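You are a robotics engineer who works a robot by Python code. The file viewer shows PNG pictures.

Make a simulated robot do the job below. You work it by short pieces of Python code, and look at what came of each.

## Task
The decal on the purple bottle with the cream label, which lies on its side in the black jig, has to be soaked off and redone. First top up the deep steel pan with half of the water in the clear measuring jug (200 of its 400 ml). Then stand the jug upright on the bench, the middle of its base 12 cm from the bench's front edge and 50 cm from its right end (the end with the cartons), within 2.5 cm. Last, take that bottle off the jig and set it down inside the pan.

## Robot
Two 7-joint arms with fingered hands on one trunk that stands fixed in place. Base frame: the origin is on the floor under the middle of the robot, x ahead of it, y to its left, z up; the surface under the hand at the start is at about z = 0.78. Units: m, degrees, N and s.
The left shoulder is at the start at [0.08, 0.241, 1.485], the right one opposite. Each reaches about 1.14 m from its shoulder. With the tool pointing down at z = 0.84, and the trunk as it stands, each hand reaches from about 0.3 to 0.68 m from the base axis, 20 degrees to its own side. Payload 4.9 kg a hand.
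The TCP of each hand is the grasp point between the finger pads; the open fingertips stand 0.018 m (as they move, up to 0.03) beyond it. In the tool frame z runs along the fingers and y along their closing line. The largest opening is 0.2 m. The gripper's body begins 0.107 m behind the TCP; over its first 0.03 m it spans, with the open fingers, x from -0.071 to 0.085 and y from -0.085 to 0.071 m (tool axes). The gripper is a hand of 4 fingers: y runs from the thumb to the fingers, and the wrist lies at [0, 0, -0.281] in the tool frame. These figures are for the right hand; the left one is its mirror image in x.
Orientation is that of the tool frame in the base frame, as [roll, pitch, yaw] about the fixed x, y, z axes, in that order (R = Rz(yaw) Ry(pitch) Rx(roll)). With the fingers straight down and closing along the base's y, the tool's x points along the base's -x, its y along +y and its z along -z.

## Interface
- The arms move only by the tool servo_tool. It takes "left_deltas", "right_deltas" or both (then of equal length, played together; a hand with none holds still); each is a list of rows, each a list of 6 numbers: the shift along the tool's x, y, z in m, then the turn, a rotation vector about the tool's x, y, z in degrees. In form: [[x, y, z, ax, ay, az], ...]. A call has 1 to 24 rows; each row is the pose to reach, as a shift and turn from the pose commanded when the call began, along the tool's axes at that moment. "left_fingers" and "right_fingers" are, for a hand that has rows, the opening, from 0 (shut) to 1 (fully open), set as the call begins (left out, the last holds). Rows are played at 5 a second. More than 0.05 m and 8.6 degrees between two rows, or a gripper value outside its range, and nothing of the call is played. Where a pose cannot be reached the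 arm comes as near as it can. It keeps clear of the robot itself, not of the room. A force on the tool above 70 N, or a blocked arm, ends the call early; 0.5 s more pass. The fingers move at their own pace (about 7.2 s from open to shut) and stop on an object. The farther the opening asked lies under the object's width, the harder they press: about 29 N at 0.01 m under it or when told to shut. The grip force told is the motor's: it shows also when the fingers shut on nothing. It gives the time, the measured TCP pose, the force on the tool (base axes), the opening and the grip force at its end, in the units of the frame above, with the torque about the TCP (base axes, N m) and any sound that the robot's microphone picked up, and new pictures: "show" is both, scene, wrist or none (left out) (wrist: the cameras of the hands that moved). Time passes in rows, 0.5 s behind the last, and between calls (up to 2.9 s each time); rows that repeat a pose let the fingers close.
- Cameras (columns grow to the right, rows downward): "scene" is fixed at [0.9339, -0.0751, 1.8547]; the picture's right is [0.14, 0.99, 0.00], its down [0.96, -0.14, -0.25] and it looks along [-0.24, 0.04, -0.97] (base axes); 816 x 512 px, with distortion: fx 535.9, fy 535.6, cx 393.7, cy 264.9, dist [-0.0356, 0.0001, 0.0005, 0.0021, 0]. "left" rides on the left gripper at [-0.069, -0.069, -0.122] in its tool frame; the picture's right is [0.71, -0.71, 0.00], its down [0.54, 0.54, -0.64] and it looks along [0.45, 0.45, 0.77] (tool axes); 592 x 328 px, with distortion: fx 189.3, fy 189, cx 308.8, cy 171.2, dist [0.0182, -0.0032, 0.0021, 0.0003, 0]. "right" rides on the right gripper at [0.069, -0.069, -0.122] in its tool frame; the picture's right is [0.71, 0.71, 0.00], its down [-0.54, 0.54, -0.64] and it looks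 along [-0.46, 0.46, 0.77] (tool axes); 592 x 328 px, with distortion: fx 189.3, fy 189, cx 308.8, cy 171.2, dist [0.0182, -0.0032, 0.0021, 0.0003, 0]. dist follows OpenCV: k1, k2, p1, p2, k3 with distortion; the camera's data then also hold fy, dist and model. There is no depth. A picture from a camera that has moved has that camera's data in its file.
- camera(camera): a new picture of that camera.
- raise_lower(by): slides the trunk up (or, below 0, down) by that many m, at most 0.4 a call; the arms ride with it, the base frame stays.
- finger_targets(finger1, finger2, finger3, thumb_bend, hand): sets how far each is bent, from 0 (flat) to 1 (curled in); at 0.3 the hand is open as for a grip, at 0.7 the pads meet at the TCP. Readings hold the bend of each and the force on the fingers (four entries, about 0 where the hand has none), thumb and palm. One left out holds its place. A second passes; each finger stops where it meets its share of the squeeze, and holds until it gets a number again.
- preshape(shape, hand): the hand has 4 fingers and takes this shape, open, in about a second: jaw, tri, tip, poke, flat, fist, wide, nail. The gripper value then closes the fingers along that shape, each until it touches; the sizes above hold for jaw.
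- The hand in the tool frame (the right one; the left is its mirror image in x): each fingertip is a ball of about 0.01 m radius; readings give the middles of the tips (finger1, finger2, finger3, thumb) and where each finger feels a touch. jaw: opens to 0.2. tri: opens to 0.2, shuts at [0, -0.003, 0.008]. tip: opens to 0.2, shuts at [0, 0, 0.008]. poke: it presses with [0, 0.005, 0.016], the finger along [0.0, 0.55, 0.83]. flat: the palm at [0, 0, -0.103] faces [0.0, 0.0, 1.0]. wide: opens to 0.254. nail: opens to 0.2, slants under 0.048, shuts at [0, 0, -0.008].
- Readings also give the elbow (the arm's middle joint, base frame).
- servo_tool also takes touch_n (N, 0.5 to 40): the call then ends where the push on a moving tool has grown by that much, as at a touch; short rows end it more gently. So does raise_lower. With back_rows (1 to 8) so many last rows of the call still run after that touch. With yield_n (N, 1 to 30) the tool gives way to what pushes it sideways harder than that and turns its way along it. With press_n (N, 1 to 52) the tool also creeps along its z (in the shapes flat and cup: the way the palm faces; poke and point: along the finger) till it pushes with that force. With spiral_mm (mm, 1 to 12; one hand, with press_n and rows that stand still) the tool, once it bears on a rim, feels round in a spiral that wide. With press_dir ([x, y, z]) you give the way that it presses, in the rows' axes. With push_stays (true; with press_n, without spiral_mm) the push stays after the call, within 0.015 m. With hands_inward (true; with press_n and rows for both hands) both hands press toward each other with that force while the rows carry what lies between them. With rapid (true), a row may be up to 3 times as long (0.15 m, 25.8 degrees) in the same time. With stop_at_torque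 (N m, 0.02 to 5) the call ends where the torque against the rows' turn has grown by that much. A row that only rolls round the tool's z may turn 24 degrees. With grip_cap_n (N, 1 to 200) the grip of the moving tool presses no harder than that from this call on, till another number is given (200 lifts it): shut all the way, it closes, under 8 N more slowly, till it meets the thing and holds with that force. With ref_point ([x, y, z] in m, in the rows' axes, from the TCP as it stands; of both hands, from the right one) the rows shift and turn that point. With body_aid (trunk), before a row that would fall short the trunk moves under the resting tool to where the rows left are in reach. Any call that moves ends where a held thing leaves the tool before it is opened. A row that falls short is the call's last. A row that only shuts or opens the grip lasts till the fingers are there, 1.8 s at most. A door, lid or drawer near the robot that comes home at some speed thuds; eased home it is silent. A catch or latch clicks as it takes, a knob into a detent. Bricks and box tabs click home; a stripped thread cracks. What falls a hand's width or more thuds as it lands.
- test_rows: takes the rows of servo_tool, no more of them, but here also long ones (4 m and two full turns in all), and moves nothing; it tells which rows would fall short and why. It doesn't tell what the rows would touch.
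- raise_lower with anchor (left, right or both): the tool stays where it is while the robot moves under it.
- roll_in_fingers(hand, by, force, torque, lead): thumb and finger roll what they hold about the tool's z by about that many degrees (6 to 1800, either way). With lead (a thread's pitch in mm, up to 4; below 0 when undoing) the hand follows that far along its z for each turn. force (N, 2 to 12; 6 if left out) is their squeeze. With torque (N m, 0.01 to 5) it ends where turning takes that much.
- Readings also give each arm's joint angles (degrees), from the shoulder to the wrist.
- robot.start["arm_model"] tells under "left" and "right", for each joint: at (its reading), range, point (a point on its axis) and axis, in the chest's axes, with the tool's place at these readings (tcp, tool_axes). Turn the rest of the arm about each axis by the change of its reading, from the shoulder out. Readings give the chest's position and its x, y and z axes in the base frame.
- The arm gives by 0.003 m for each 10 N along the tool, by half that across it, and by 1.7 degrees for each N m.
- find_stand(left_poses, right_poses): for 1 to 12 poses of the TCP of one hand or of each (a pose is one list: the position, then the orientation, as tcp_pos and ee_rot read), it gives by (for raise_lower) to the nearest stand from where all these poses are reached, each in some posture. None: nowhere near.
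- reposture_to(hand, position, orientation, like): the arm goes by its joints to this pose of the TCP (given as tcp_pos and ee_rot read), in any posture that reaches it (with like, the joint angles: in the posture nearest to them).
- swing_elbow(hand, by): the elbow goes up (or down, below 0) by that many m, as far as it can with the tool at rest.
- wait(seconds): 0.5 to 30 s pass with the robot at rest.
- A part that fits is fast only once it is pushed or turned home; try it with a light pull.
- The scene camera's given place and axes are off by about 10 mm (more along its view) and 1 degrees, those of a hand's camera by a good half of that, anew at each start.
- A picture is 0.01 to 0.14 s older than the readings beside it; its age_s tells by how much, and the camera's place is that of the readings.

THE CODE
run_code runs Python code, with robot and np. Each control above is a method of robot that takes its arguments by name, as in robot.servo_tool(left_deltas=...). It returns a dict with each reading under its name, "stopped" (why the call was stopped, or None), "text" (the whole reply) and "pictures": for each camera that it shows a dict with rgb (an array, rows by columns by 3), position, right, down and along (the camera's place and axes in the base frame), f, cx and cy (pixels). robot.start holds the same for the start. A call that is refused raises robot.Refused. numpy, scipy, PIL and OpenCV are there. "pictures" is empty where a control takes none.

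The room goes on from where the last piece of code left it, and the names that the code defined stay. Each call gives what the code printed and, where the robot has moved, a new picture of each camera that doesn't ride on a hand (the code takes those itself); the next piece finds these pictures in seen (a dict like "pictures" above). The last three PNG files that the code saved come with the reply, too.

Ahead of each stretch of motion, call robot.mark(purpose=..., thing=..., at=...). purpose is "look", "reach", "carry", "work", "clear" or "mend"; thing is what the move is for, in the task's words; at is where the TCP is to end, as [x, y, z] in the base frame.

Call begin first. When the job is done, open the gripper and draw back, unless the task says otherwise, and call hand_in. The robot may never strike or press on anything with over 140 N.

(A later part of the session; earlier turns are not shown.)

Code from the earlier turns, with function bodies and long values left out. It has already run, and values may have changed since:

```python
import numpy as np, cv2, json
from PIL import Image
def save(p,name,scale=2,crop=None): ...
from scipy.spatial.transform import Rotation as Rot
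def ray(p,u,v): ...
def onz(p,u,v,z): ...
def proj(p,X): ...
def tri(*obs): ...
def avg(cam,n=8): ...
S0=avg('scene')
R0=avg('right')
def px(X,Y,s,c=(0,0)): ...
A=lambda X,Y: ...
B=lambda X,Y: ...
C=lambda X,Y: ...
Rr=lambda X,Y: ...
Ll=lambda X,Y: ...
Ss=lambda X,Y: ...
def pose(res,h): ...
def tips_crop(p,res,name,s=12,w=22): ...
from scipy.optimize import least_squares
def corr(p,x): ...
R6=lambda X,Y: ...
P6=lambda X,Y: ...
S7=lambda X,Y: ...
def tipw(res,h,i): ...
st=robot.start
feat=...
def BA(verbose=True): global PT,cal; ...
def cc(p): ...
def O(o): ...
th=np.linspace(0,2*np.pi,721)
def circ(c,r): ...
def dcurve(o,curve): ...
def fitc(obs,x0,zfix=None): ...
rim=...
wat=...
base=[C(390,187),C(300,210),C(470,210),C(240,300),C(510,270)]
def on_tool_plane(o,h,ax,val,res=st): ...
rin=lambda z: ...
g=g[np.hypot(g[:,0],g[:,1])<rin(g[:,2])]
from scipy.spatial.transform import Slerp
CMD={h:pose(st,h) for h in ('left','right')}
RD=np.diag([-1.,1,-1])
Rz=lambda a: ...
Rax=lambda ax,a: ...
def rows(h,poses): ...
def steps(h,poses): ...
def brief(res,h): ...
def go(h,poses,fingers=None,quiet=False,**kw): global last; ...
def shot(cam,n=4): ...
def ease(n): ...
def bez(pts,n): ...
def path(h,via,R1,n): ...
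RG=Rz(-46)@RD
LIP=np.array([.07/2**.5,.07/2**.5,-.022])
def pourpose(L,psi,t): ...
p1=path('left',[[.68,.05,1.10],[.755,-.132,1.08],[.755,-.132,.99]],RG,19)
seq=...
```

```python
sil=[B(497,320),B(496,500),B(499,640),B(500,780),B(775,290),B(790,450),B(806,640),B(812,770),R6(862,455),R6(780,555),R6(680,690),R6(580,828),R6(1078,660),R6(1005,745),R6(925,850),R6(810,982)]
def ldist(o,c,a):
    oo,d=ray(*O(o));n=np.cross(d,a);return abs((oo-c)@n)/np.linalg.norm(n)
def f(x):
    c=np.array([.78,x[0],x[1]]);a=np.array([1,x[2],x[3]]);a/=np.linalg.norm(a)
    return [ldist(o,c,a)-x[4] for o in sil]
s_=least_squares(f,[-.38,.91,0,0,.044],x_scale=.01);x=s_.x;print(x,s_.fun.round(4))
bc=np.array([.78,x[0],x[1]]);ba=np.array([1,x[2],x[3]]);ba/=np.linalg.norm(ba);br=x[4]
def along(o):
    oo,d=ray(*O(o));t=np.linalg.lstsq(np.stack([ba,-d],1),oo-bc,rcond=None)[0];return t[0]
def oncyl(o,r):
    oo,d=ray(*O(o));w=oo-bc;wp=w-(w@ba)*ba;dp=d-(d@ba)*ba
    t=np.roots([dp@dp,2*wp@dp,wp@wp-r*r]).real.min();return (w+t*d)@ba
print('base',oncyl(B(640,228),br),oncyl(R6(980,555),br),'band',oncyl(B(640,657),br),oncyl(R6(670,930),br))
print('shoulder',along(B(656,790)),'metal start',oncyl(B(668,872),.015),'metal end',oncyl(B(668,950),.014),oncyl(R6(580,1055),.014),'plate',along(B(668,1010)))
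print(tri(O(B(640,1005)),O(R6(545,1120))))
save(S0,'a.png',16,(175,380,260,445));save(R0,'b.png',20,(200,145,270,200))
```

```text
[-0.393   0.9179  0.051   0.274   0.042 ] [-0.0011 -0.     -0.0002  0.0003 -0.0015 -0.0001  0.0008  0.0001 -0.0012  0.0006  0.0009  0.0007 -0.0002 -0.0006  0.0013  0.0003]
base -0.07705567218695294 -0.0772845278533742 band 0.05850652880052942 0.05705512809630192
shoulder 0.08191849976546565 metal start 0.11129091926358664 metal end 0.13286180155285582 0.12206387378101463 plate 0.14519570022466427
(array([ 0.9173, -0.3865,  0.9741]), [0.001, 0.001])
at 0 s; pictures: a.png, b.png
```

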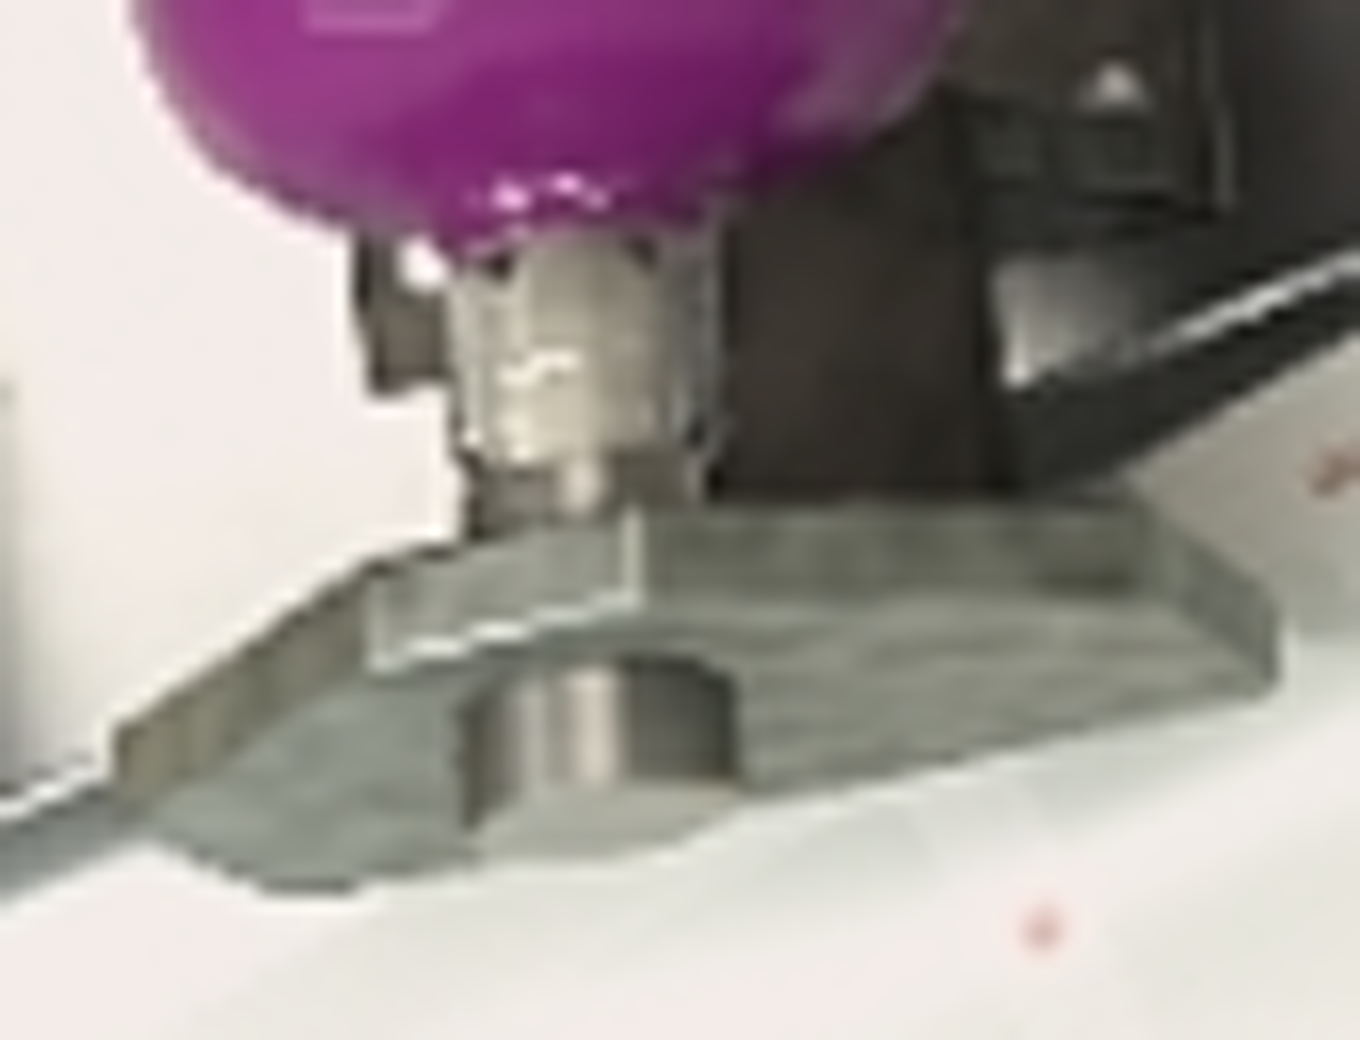

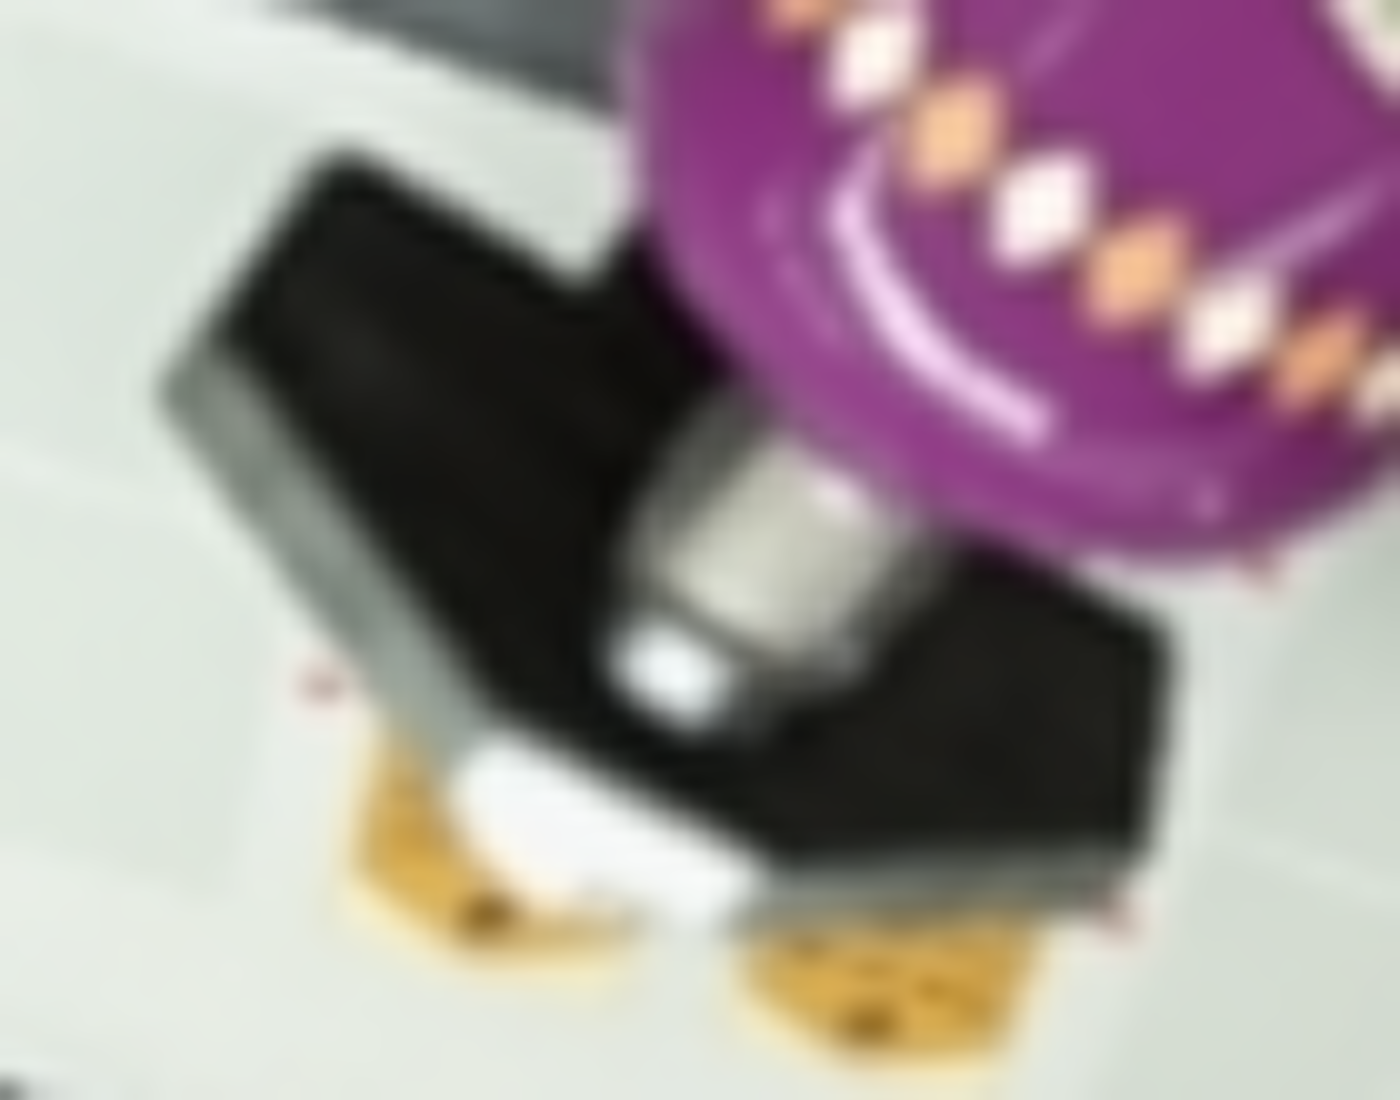

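```python
AM=st['arm_model'];CP=np.array(st['chest position']);CA=np.array(st['chest axes'])
def fk(h,q,dz=0,CAm=None):
    m=AM[h];R=np.eye(3);t=np.zeros(3);pts=[]
    for i in range(7):
        p=np.array(m['point'][i]);pts.append(R@p+t)
        Ri=Rax(m['axis'][i],q[i]-m['at'][i]);t=t+R@(p-Ri@p);R=R@Ri
    M=CA.T
    W=lambda p:CP+[0,0,dz]+M@p
    return W(R@np.array(m['tcp'])+t),M@R@np.array(m['tool_axes']).T,[W(p) for p in pts]
for h in AM: print(h,fk(h,AM[h]['at'])[0],fk(h,AM[h]['at'])[1].round(3).tolist(),fk(h,AM[h]['at'])[2][3])
def ik(h,P,R,q0,dz=0):
    rg=np.array(AM[h]['range']);q0=np.clip(q0,rg[:,0]+2.1,rg[:,1]-2.1)
    def f(q):
        p,r,_=fk(h,q,dz);return np.r_[(p-P)*1000,Rot.from_matrix(r@R.T).as_rotvec(degrees=True)*5,(q-q0)*.02]
    s=least_squares(f,q0,bounds=(rg[:,0]+2,rg[:,1]-2));return s.x,np.linalg.norm(s.fun[:6])
for dz,psi in ((-.12,105),(-.16,100),(-.2,95)):
    q=np.array(AM['right']['at']);print(dz,psi)
    seq=[(np.array([.755,-.132,.90]),RG),(np.array([.755,-.132,.98]),RG),pourpose([.72,.07,1.01],40,0),pourpose([.78,.19,.98],80,25),pourpose([.88,.24,.93],psi,48),pourpose([.88,.24,.895],psi,65),pourpose([.88,.24,.895],psi,72)]
    for P,R in seq:
        q,e=ik('right',P,R,q,dz);k=fk('right',q,dz)[2];print(q.round(0),round(e,1),k[3].round(2),k[5].round(2))
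def pl(P,R): return [*map(float,P),*map(float,Rot.from_matrix(R).as_euler('xyz',degrees=True))]
print(robot.find_stand(right_poses=[pl(*a) for a in seq])['text'])
```

```text
left [0.4436 0.2153 1.1006] [[-1.0, 0.001, 0.003], [0.001, 1.0, -0.001], [-0.003, -0.001, -1.0]] [ 0.2188 -0.0954  1.2228]
right [ 0.6783 -0.3935  1.1308] [[-1.0, 0.0, 0.003], [0.001, 1.0, -0.001], [-0.003, -0.001, -1.0]] [ 0.3225 -0.5383  1.2533]
-0.12 105
[  25.   51.  -60.   81.   44. -106.   -6.] 0.0 [ 0.42 -0.36  1.1 ] [ 0.76 -0.13  1.18]
[  24.   55.  -57.   84.   48. -113.   -3.] 0.0 [ 0.44 -0.36  1.13] [ 0.76 -0.13  1.26]
[  10.   63.  -61.   73.   54. -106.  -34.] 0.0 [ 0.48 -0.28  1.18] [0.77 0.02 1.27]
[ -8.  72. -74.  56.  42. -85. -64.] 0.0 [ 0.5  -0.14  1.24] [0.73 0.2  1.24]
[-11.  70. -81.  46.  30. -51. -76.] 0.0 [ 0.49 -0.12  1.22] [0.74 0.2  1.16]
[ -6.  62. -84.  56.  -2. -48. -53.] 0.0 [ 0.47 -0.16  1.16] [0.68 0.19 1.07]
[ -5.  60. -85.  59. -15. -49. -45.] 0.0 [ 0.46 -0.17  1.14] [0.66 0.18 1.04]
-0.16 100
[  25.   53.  -59.   83.   46. -109.   -4.] 0.0 [ 0.43 -0.36  1.07] [ 0.76 -0.13  1.18]
[  26.   60.  -60.   86.   55. -113.    0.] 0.0 [ 0.45 -0.38  1.12] [ 0.76 -0.13  1.26]
[  11.   67.  -64.   74.   60. -107.  -31.] 0.0 [ 0.5  -0.28  1.17] [0.77 0.02 1.27]
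[ -7.  76. -76.  58.  47. -86. -63.] 0.0 [ 0.51 -0.15  1.23] [0.73 0.2  1.24]
[-11.  75. -84.  48.  32. -57. -70.] 0.0 [ 0.49 -0.12  1.21] [0.74 0.21 1.16]
[ -7.  68. -90.  59.   4. -56. -49.] 0.0 [ 0.49 -0.15  1.16] [0.68 0.2  1.07]
[ -6.  66. -92.  61.  -7. -57. -41.] 0.0 [ 0.48 -0.16  1.14] [0.66 0.2  1.04]
-0.2 95
[  24.   55.  -57.   84.   48. -113.   -3.] 0.0 [ 0.44 -0.37  1.05] [ 0.76 -0.13  1.18]
[  27.   66.  -63.   86.   61. -113.    4.] 0.0 [ 0.47 -0.39  1.12] [ 0.76 -0.13  1.26]
[  12.   72.  -66.   75.   65. -107.  -29.] 0.0 [ 0.51 -0.29  1.16] [0.77 0.02 1.27]
[ -6.  81. -78.  59.  52. -87. -62.] 0.0 [ 0.51 -0.15  1.22] [0.73 0.2  1.24]
[-12.  79. -87.  49.  35. -62. -65.] 0.0 [ 0.5  -0.11  1.2 ] [0.74 0.23 1.16]
[ -8.  74. -94.  60.  10. -62. -45.] 0.0 [ 0.5  -0.14  1.16] [0.68 0.22 1.07]
[ -7.  72. -96.  62.   1. -64. -39.] 0.0 [ 0.5  -0.15  1.15] [0.66 0.22 1.04]
by: -0.3
at 0 s; pictures: scene
```

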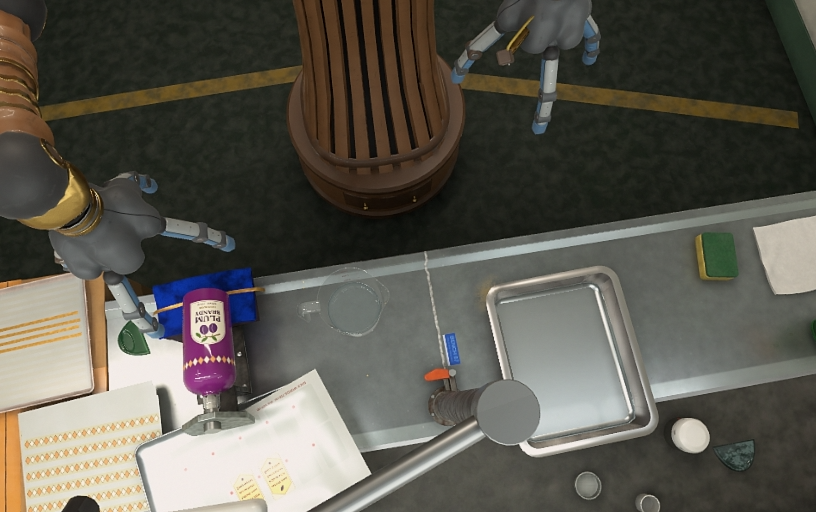

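```python
p1=path('right',[[.755,-.132,1.125]],RG,12)
print(steps('right',p1));t=robot.test_rows(right_deltas=rows('right',p1));print(t['text'])
if 'would fall short: row' not in t['text']:
    robot.mark(purpose='reach',thing='clear measuring jug',at=[.755,-.132,.90])
    r1=go('right',p1,fingers=.88)
    R1=shot('right');S1=shot('scene');save(R1,'a.png',2.7);save(S1,'b.png',2)
```

```text
(np.float64(0.03545124210604475), np.float64(5.95283803735798))
every row is in reach
right fingertips at the last pose, as now bent (base frame): [[0.678, -0.052, 1.118], [0.833, -0.055, 1.118], [0.83, -0.209, 1.118], [0.675, -0.207, 1.118]]
t 3.4 stopped None
right_tcp_pos: [0.7533, -0.1305, 1.1272]
right_ee_rot: [180.0, 0.2, 134.2]
right_contact_force: [0.5, -1.0, -0.1]
right_wrist_torque: [-0.02, 0.0, 0.04]
right_width: 0.174
right_grasp_force: 0.0
right_shape: jaw
right_bend: [0.35, 0.35, 0.35, 0.36]
right_finger forces: [0.1, 0.0, 0.0, 0.0, 0.0, 0.1]
right_fingertips: [[0.097, -0.0003, 0.0076], [-0.0003, 0.0969, 0.0083], [-0.0965, 0.0005, 0.008], [0.0004, -0.0978, 0.0076]]
right_joint angles: [30.6, 69.3, -75.5, 87.1, 67.7, -102.5, 7.1]
right_elbow: [0.4627, -0.4205, 1.3385]
right joints allow a turn about the tool's z of: [170.0, -180.0]
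trunk travel left (down, up): [-0.502, 0.338]
chest position: [0.007, -0.002, 1.4848]
at 3 s; pictures: scene, a.png, b.png
```

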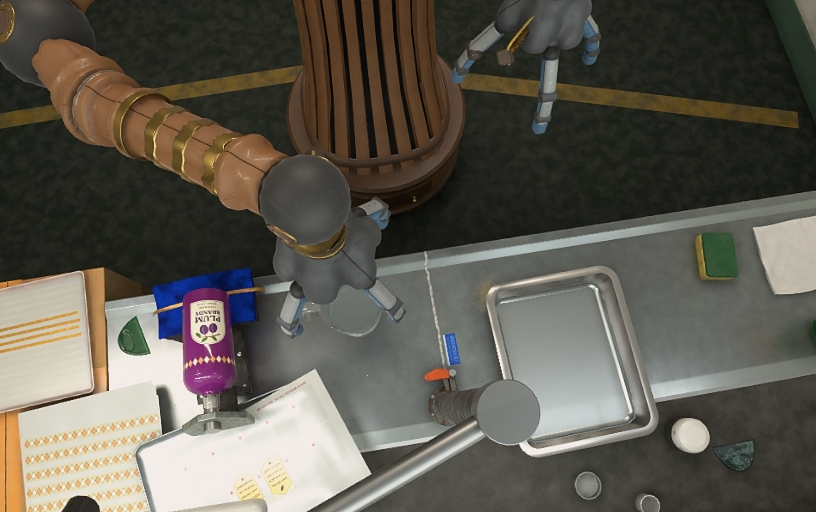

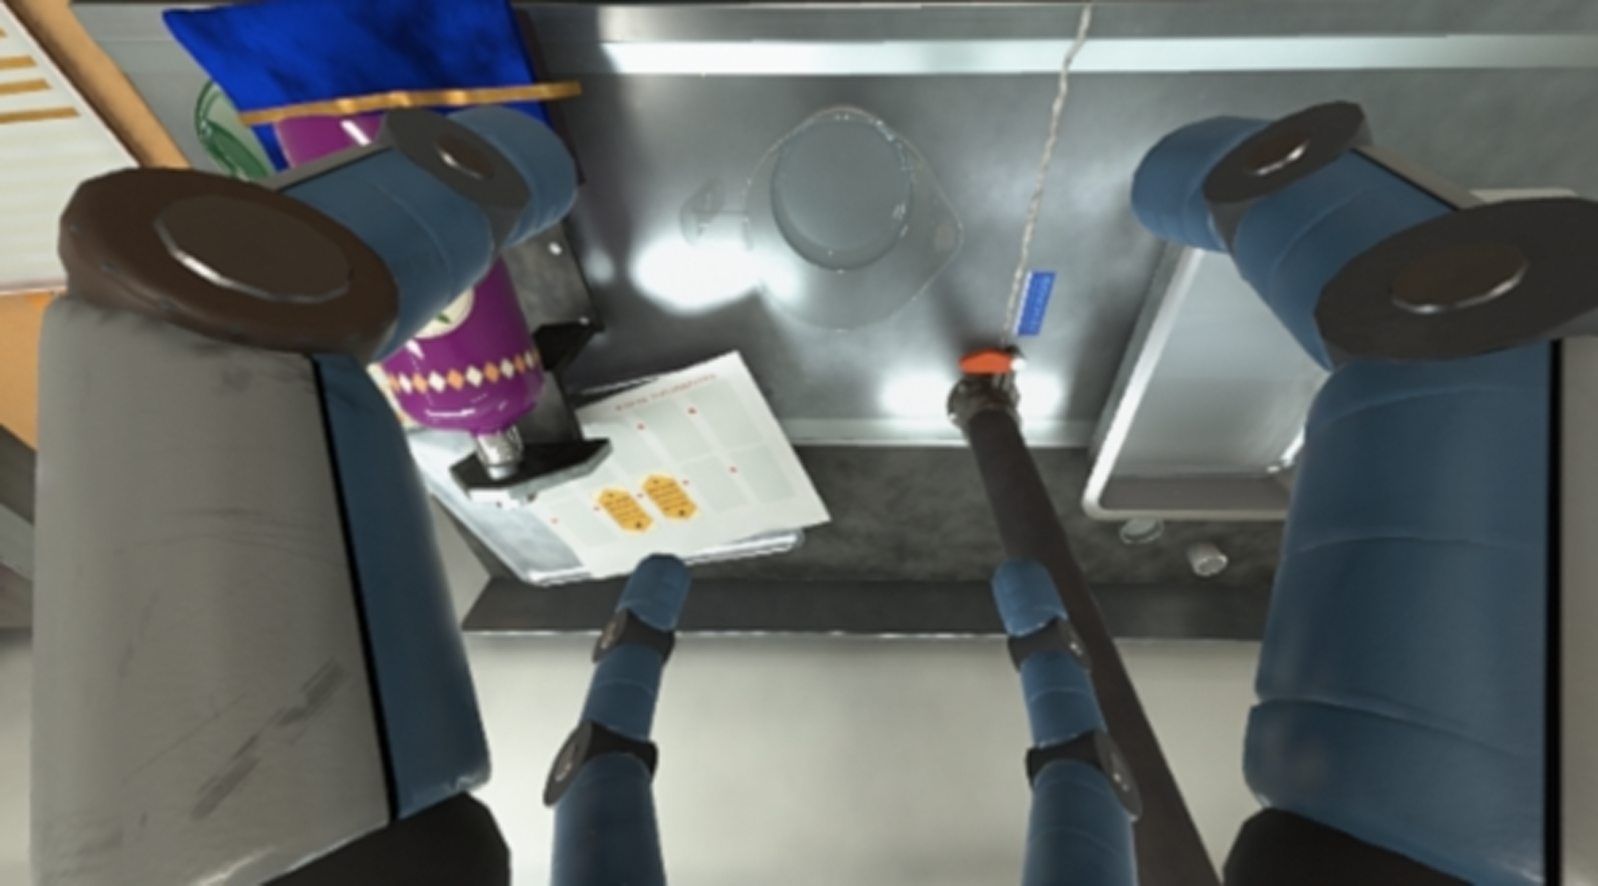

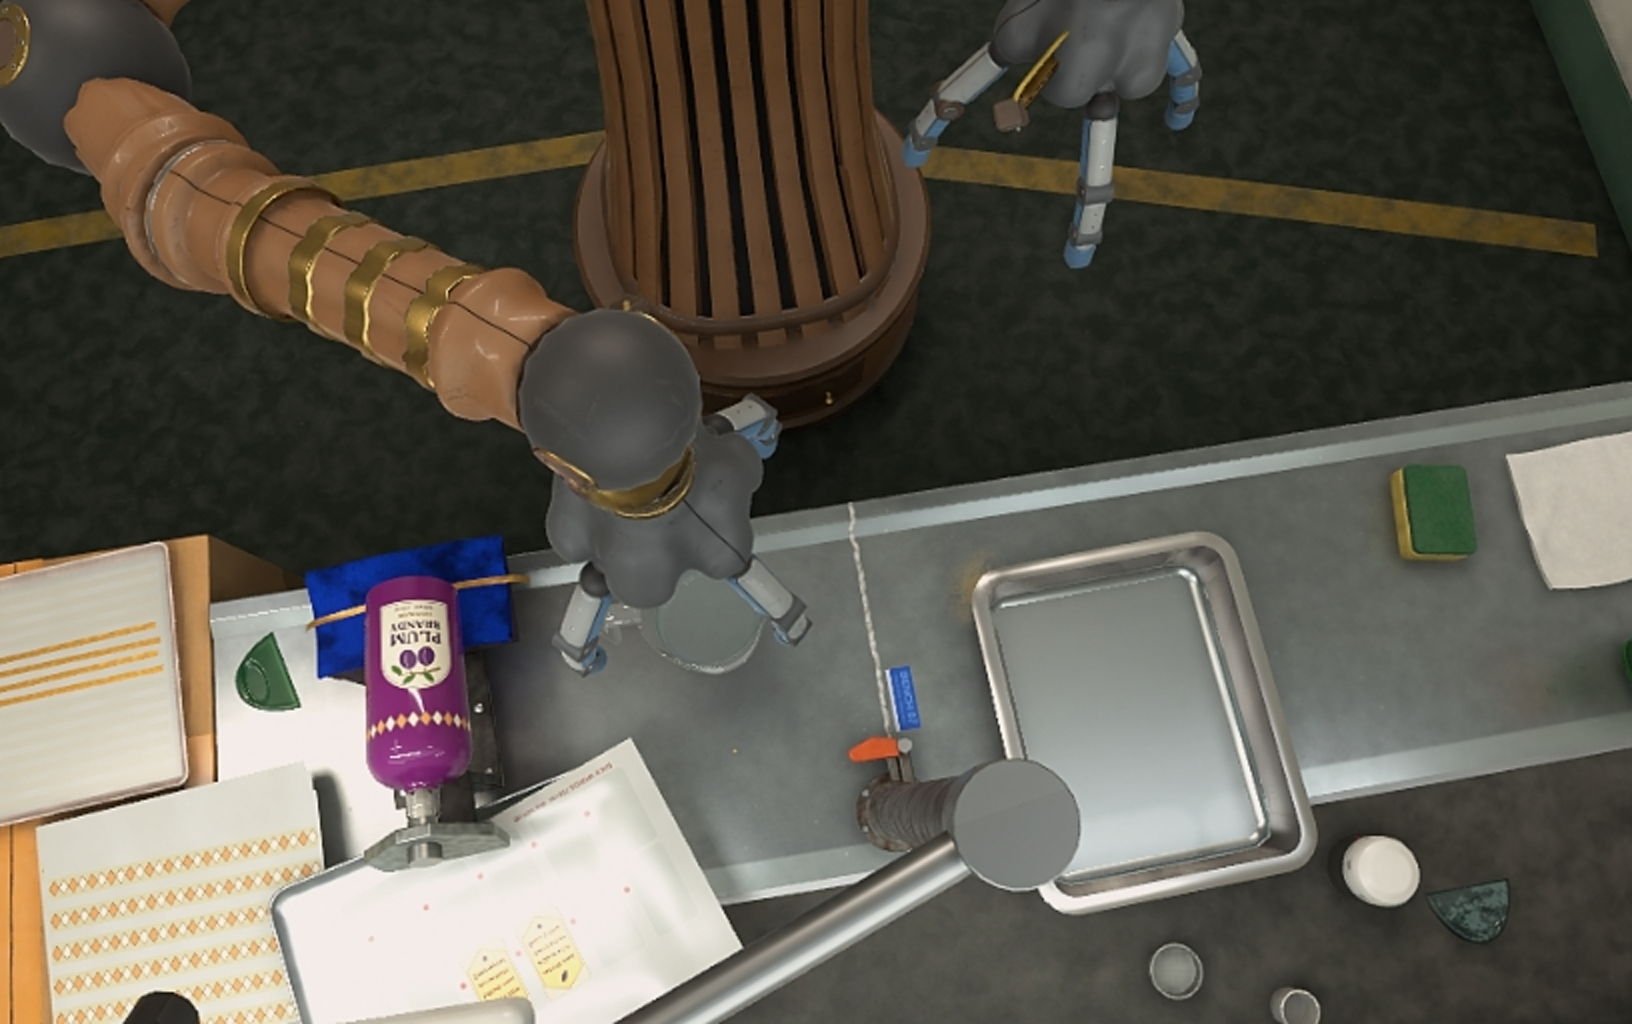

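```python
Q1=lambda X,Y:(R1,*px(X,Y,2.7))
feat['seam_edge'].append(Q1(1090,3));feat['seam_foot'].append(Q1(1065,71));feat['label'].append(Q1(1037,303));feat['knob'].append(Q1(1019,364))
feat['paper'].append(Q1(738,351));feat['dot1'].append(Q1(692,410));feat['dot2'].append(Q1(733,469));feat['cloth3'].append(Q1(163,14))
feat['corner']=[S7(735,432),Q1(72,4)]
feat['bolt1']=[B(836,624),Q1(555,247)]
feat['bandend']=[B(990,240),R6(1193,660),Q1(581,88)]
feat['paper2']=[R6(864,1332),Q1(831,518)]
BA()
save(R1,'a.png',10,(235,25,385,135));save(R1,'b.png',8,(50,0,240,200))
```

```text
known scene [ 0.7 -0.4]
known scene [-0.3  0. ]
known scene [1.1 0.9]
known scene [-1.1  0.5]
known scene [-1.6 -0.3]
known scene [-0.2 -1.1]
known right [-0.9  0.7]
known right [-0.7  0.9]
known right [ 0.1 -1.3]
known right [-0.3 -1.5]
known left [ 1.  -0.8]
known left [-1.  -0.9]
known left [-0.5 -0.3]
known left [0.  0.4]
seam_edge [0.6513 0.0285 0.7842] [0.1, 0.5, 0.1]
seam_foot [0.6869 0.0254 0.7767] [0.3, 0.8, 0.2]
label [0.858  0.0483 0.7763] [0.6, 0.5, 0.3]
knob [0.9054 0.0361 0.803 ] [0.1, 0.4, 0.4]
paper [ 0.8612 -0.2186  0.8636] [0.4, 0.4, 0.7]
shard [ 0.7698 -0.5588  0.7759] [0.0, 0.0]
cloth1 [ 0.6494 -0.3177  0.861 ] [0.3, 0.3]
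cloth2 [ 0.7532 -0.3172  0.8632] [0.2, 0.3]
cloth3 [ 0.6544 -0.5096  0.8595] [0.3, 0.6, 0.9]
cloth4 [ 0.7596 -0.5013  0.8627] [0.1, 0.1]
plum1 [ 0.7724 -0.3851  0.9573] [0.1, 0.1]
plum2 [ 0.771  -0.3711  0.9508] [0.1, 0.2]
dot1 [ 0.9211 -0.2665  0.8613] [0.2, 0.3, 0.3]
dot2 [ 0.9928 -0.2395  0.8584] [0.1, 0.2, 0.2]
sheet [ 0.8285 -0.5434  0.811 ] [0.4, 0.4]
sponge [0.8123 0.6519 0.8006] [0.4, 0.6]
towel [0.859  0.7351 0.7775] [0.1, 0.3, 0.2]
corner [ 0.6485 -0.6462  0.78  ] [0.1, 0.1]
bolt1 [ 0.8017 -0.3746  0.7916] [0.3, 0.3]
bandend [ 0.691  -0.3009  0.8323] [0.1, 0.7, 0.3]
paper2 [ 1.0551 -0.1436  0.8667] [0.5, 0.5]
[[-0.0062  0.0036 -0.0095 -0.0031  0.0024  0.017 ]
 [-0.0046 -0.0024  0.0102 -0.0028 -0.     -0.0123]
 [-0.0045  0.0029  0.0036 -0.0101  0.0006 -0.0138]]
at 3 s; pictures: a.png, b.png
```

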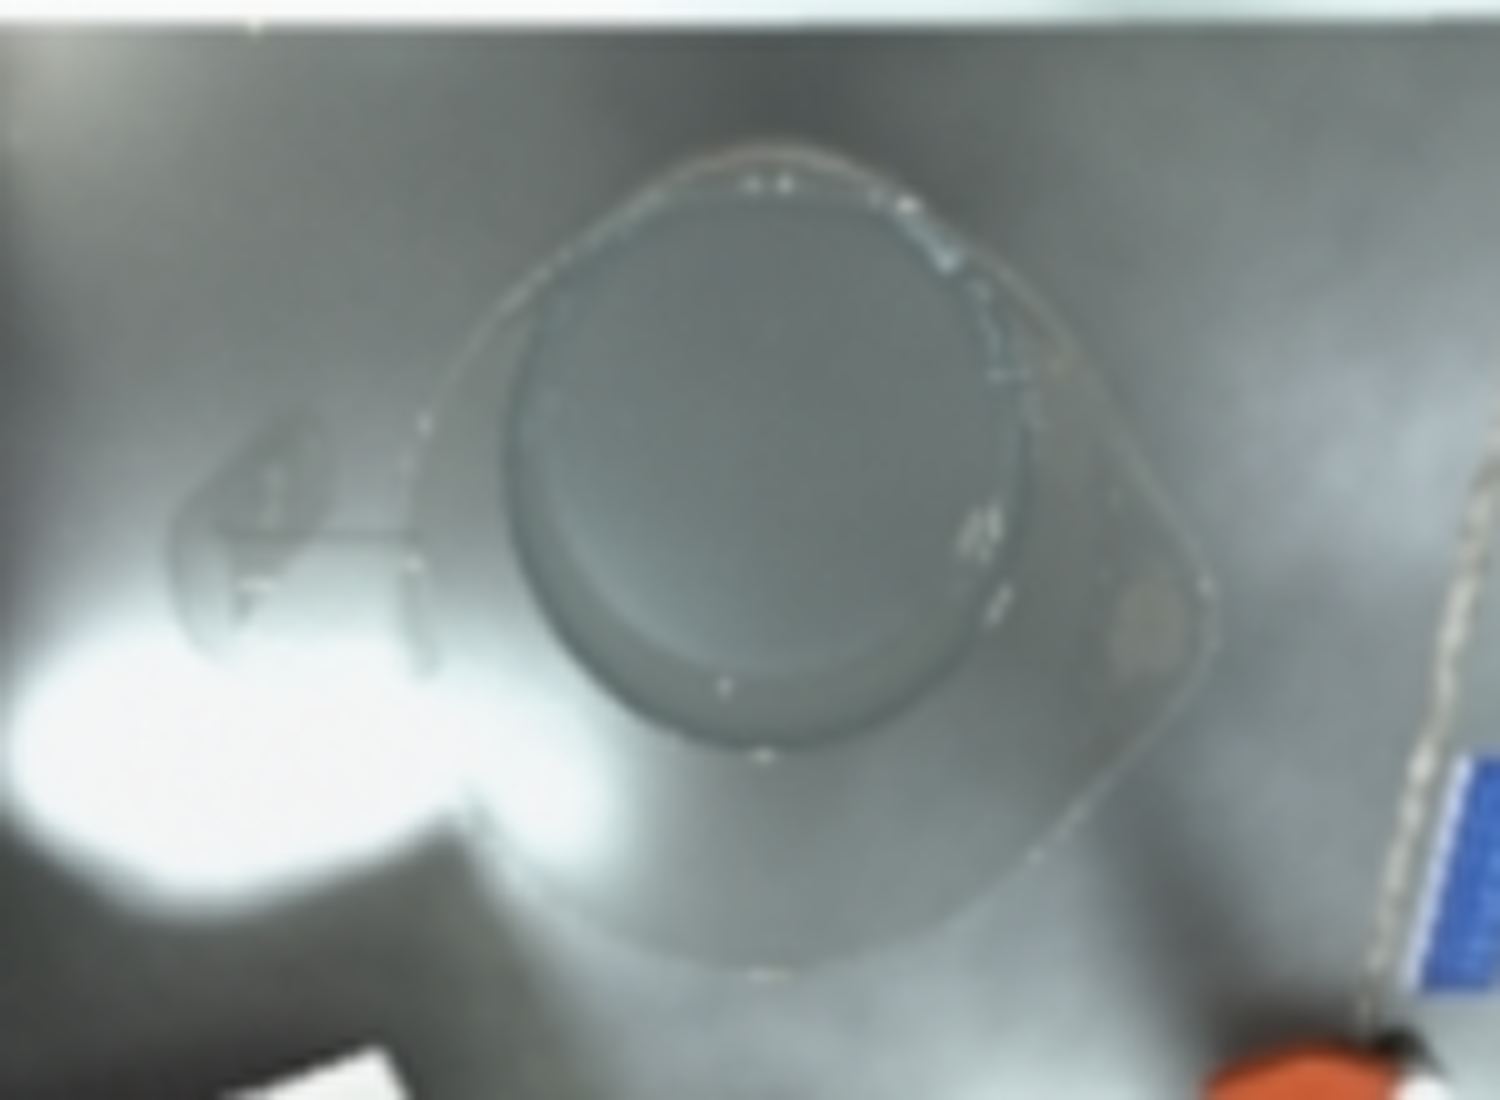

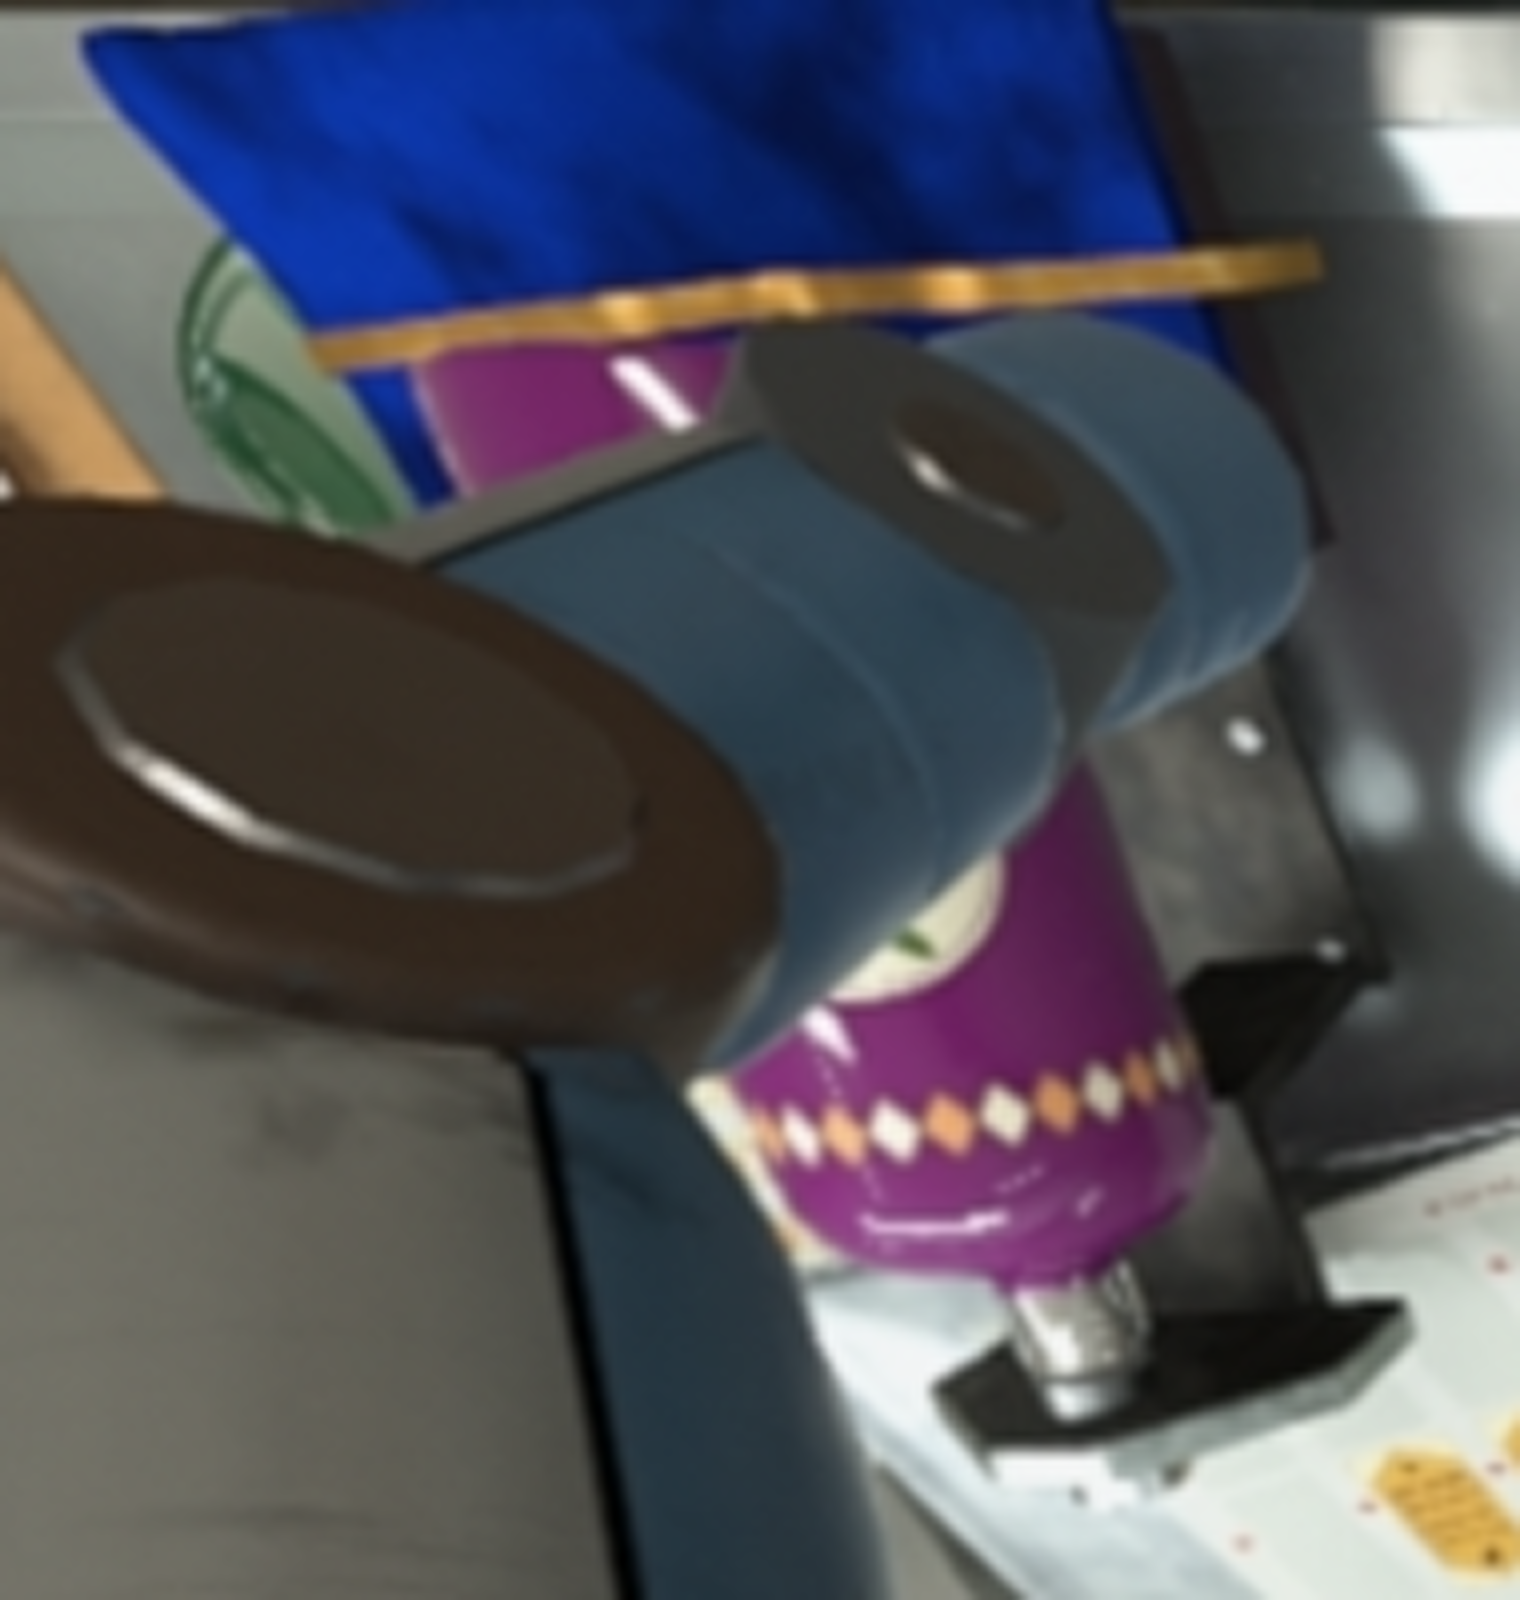

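```python
J1=lambda X,Y:(R1,*px(X,Y,10,(235,25)))
rim2=rim[:9]+[C(268,560),C(272,635),C(305,497),C(555,435),C(660,520)]+[J1(*a) for a in [(768,184),(560,257),(490,320),(424,424),(408,565),(425,670),(475,810),(570,910),(770,974),(930,935),(1035,855),(1000,270),(1060,340)]]
xr,e=fitc(rim2,[.755,-.13,.92,.06]);print('rim',xr,e)
wat2=wat+[J1(*a) for a in [(500,460),(520,340),(530,590),(600,690),(770,754),(920,700),(1000,610),(1032,460)]]
xw,e=fitc(wat2,[.755,-.13,.83,.05]);print('water',xw,e)
print('spout',tri(O(J1(1218,620)),O(A(880,445))),'handle',tri(O(J1(215,600)),O(A(185,540))))
print('base',onz(*O(J1(775,140)),.777))
if np.linalg.norm(xr[:2]-[.754,-.131])<.006:
    r2=robot.raise_lower(by=-.2);brief(r2,'right')
    for h in CMD: CMD[h]=(CMD[h][0]+[0,0,-.2],CMD[h][1])
    R2=shot('right');save(R2,'a.png',2.7)
```

```text
rim [ 0.7551 -0.1328  0.9232  0.0586] [0.4 0.2 0.7 0.5 0.4 0.1 0.1 0.1 1.8 0.6 0.1 0.1 0.3 0.  0.1 0.  0.3 0.7 0.8 1.5 0.5 0.2 0.1 0.  0.1 0.4 0.8]
water [ 0.7544 -0.1329  0.8348  0.0512] [0.5 0.1 0.1 0.2 0.1 1.1 0.6 0.7 0.  0.1 0.6 0.6 0.3 0.4 0.5 0.8 0.2 0.4 0.2 0.  0.3 0.4]
spout (array([ 0.7568, -0.0609,  0.9139]), [0.0008, 0.0008]) handle (array([ 0.753 , -0.2207,  0.9152]), [0.0019, 0.0019])
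base [ 0.705  -0.1321  0.777 ]
t 6.4 stopped None
right_tcp_pos: [0.7536, -0.1302, 0.9256]
right_ee_rot: [180.0, 0.2, 134.2]
right_contact_force: [-0.1, -0.3, -0.3]
right_wrist_torque: [-0.02, 0.0, 0.01]
right_width: 0.174
right_grasp_force: 0.1
right_shape: jaw
right_bend: [0.35, 0.35, 0.35, 0.36]
right_finger forces: [0.0, 0.0, 0.1, 0.1, 0.0, 0.0]
right_fingertips: [[0.097, -0.0003, 0.0076], [-0.0003, 0.0969, 0.0083], [-0.0965, 0.0005, 0.008], [0.0004, -0.0978, 0.0076]]
right_joint angles: [30.7, 69.7, -75.9, 87.1, 68.1, -102.1, 7.3]
right_elbow: [0.4627, -0.4224, 1.1359]
trunk travel left (down, up): [-0.302, 0.538]
chest position: [0.005, -0.0018, 1.2844]
at 6 s; pictures: scene, a.png
```

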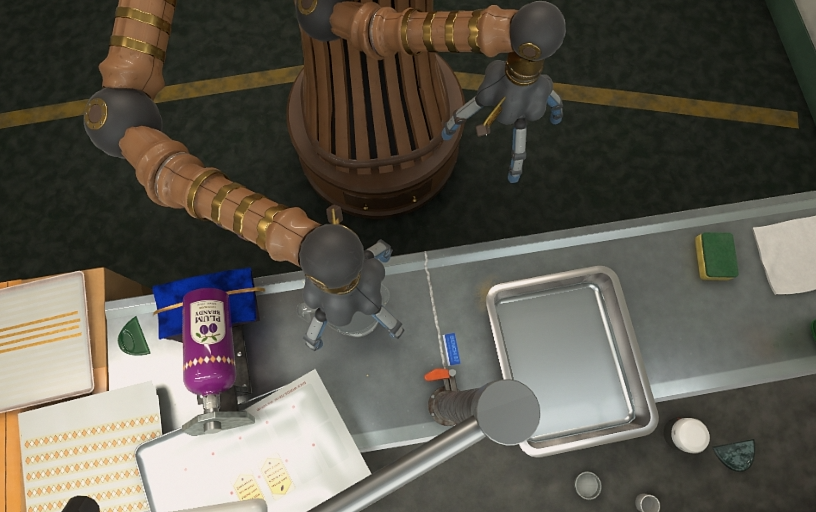

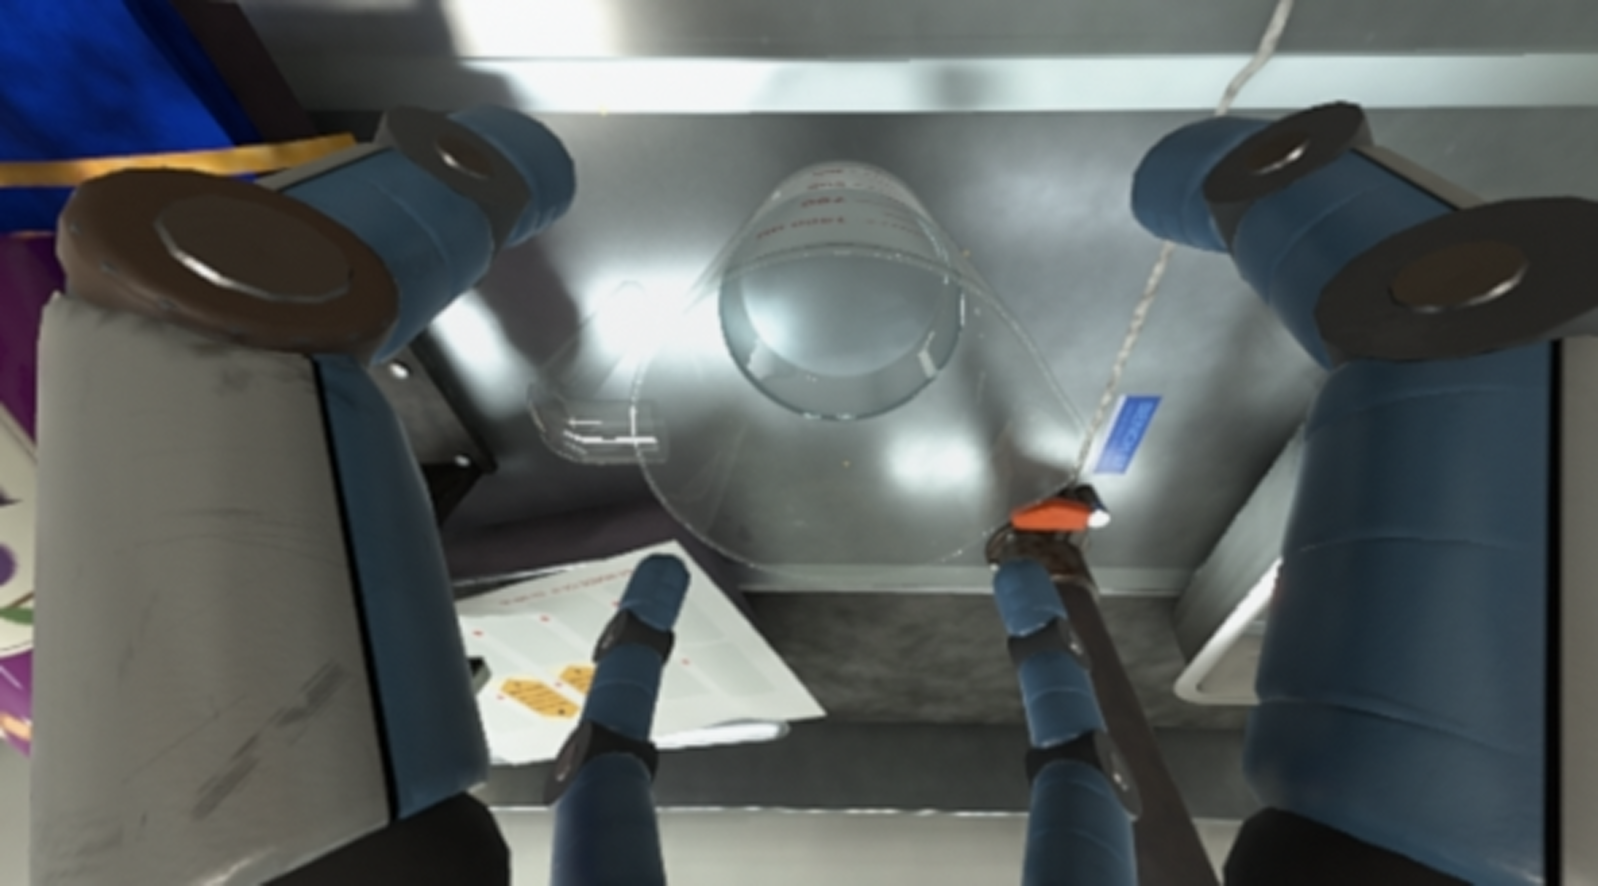

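```python
Q2=lambda X,Y:(R2,*px(X,Y,2.7))
feat['seam_foot'].append(Q2(1221,109));feat['label'].append(Q2(1127,435));feat['knob'].append(Q2(1099,517))
feat['paper'].append(Q2(675,540));feat['dot2'].append(Q2(686,661));feat['bolt1'].append(Q2(399,370));feat['paper2'].append(Q2(826,714));feat['bandend'].append(Q2(356,139))
BA(False);print({k:PT[k] for k in ('seam_edge','seam_foot','label','corner')})
rim3=rim2+[Q2(*a) for a in [(840,247),(727,275),(650,350),(633,415),(645,475),(700,540),(765,571),(850,581),(960,551),(950,270)]]
xr,e=fitc(rim3,[.755,-.13,.92,.06]);print('rim',xr,e)
wat3=wat2+[Q2(*a) for a in [(720,310),(735,362),(780,404),(840,419),(900,402),(945,360),(964,305)]]
xw,e=fitc(wat3,[.755,-.13,.83,.05]);print('water',xw,e)
print('spout',tri(O(J1(1218,620)),O(A(880,445)),O(Q2(1090,440))))
def overlay(p,curves,name,s=2.7,crop=None):
    c=crop or (0,0,p['rgb'].shape[1],p['rgb'].shape[0])
    im=cv2.resize(np.ascontiguousarray(p['rgb'][c[1]:c[3],c[0]:c[2]]),None,fx=s,fy=s,interpolation=cv2.INTER_CUBIC)
    for cu in curves:
        for uv in proj(cc(p),cu):
            if np.abs(uv).max()<3000: cv2.circle(im,tuple(((uv-c[:2]+.5)*s-.5).round().astype(int)),2,(255,0,0),-1)
    Image.fromarray(im).save(name)
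overlay(R2,[circ(xr,xr[3])[::20],circ(xw,xw[3])[::20],circ([xr[0],xr[1],.777],.049)[::20]],'a.png',7,(190,50,420,230))
```

```text
[[-0.0059  0.0036 -0.0095 -0.0031  0.0022  0.0168]
 [-0.0048 -0.0024  0.0102 -0.0026  0.0006 -0.0119]
 [-0.0044  0.0029  0.0036 -0.0102  0.0005 -0.014 ]]
{'seam_edge': array([0.6512, 0.0287, 0.7841]), 'seam_foot': array([0.6875, 0.0252, 0.7773]), 'label': array([0.858 , 0.0484, 0.7769]), 'corner': array([ 0.6484, -0.6465,  0.7793])}
rim [ 0.7549 -0.1327  0.9245  0.0586] [0.2 0.1 0.4 0.3 0.2 0.1 0.  0.1 1.9 0.4 0.1 0.3 0.  0.1 0.2 0.1 0.3 0.6 0.9 1.7 0.8 0.5 0.3 0.3 0.4 0.3 0.8 0.2 0.  0.5 0.3 0.5 0.8 0.5 0.  0.3 0.4]
water [ 0.7542 -0.1329  0.8341  0.0512] [0.5 0.1 0.2 0.2 0.1 1.2 0.6 0.6 0.1 0.2 0.6 0.5 0.1 0.3 0.6 0.8 0.3 0.5 0.4 0.2 0.4 0.3 0.4 0.2 0.2 0.1 0.6 0.6 0.3]
spout (array([ 0.7562, -0.06  ,  0.9155]), [0.0006, 0.002, 0.0023])
at 6 s; pictures: a.png
```

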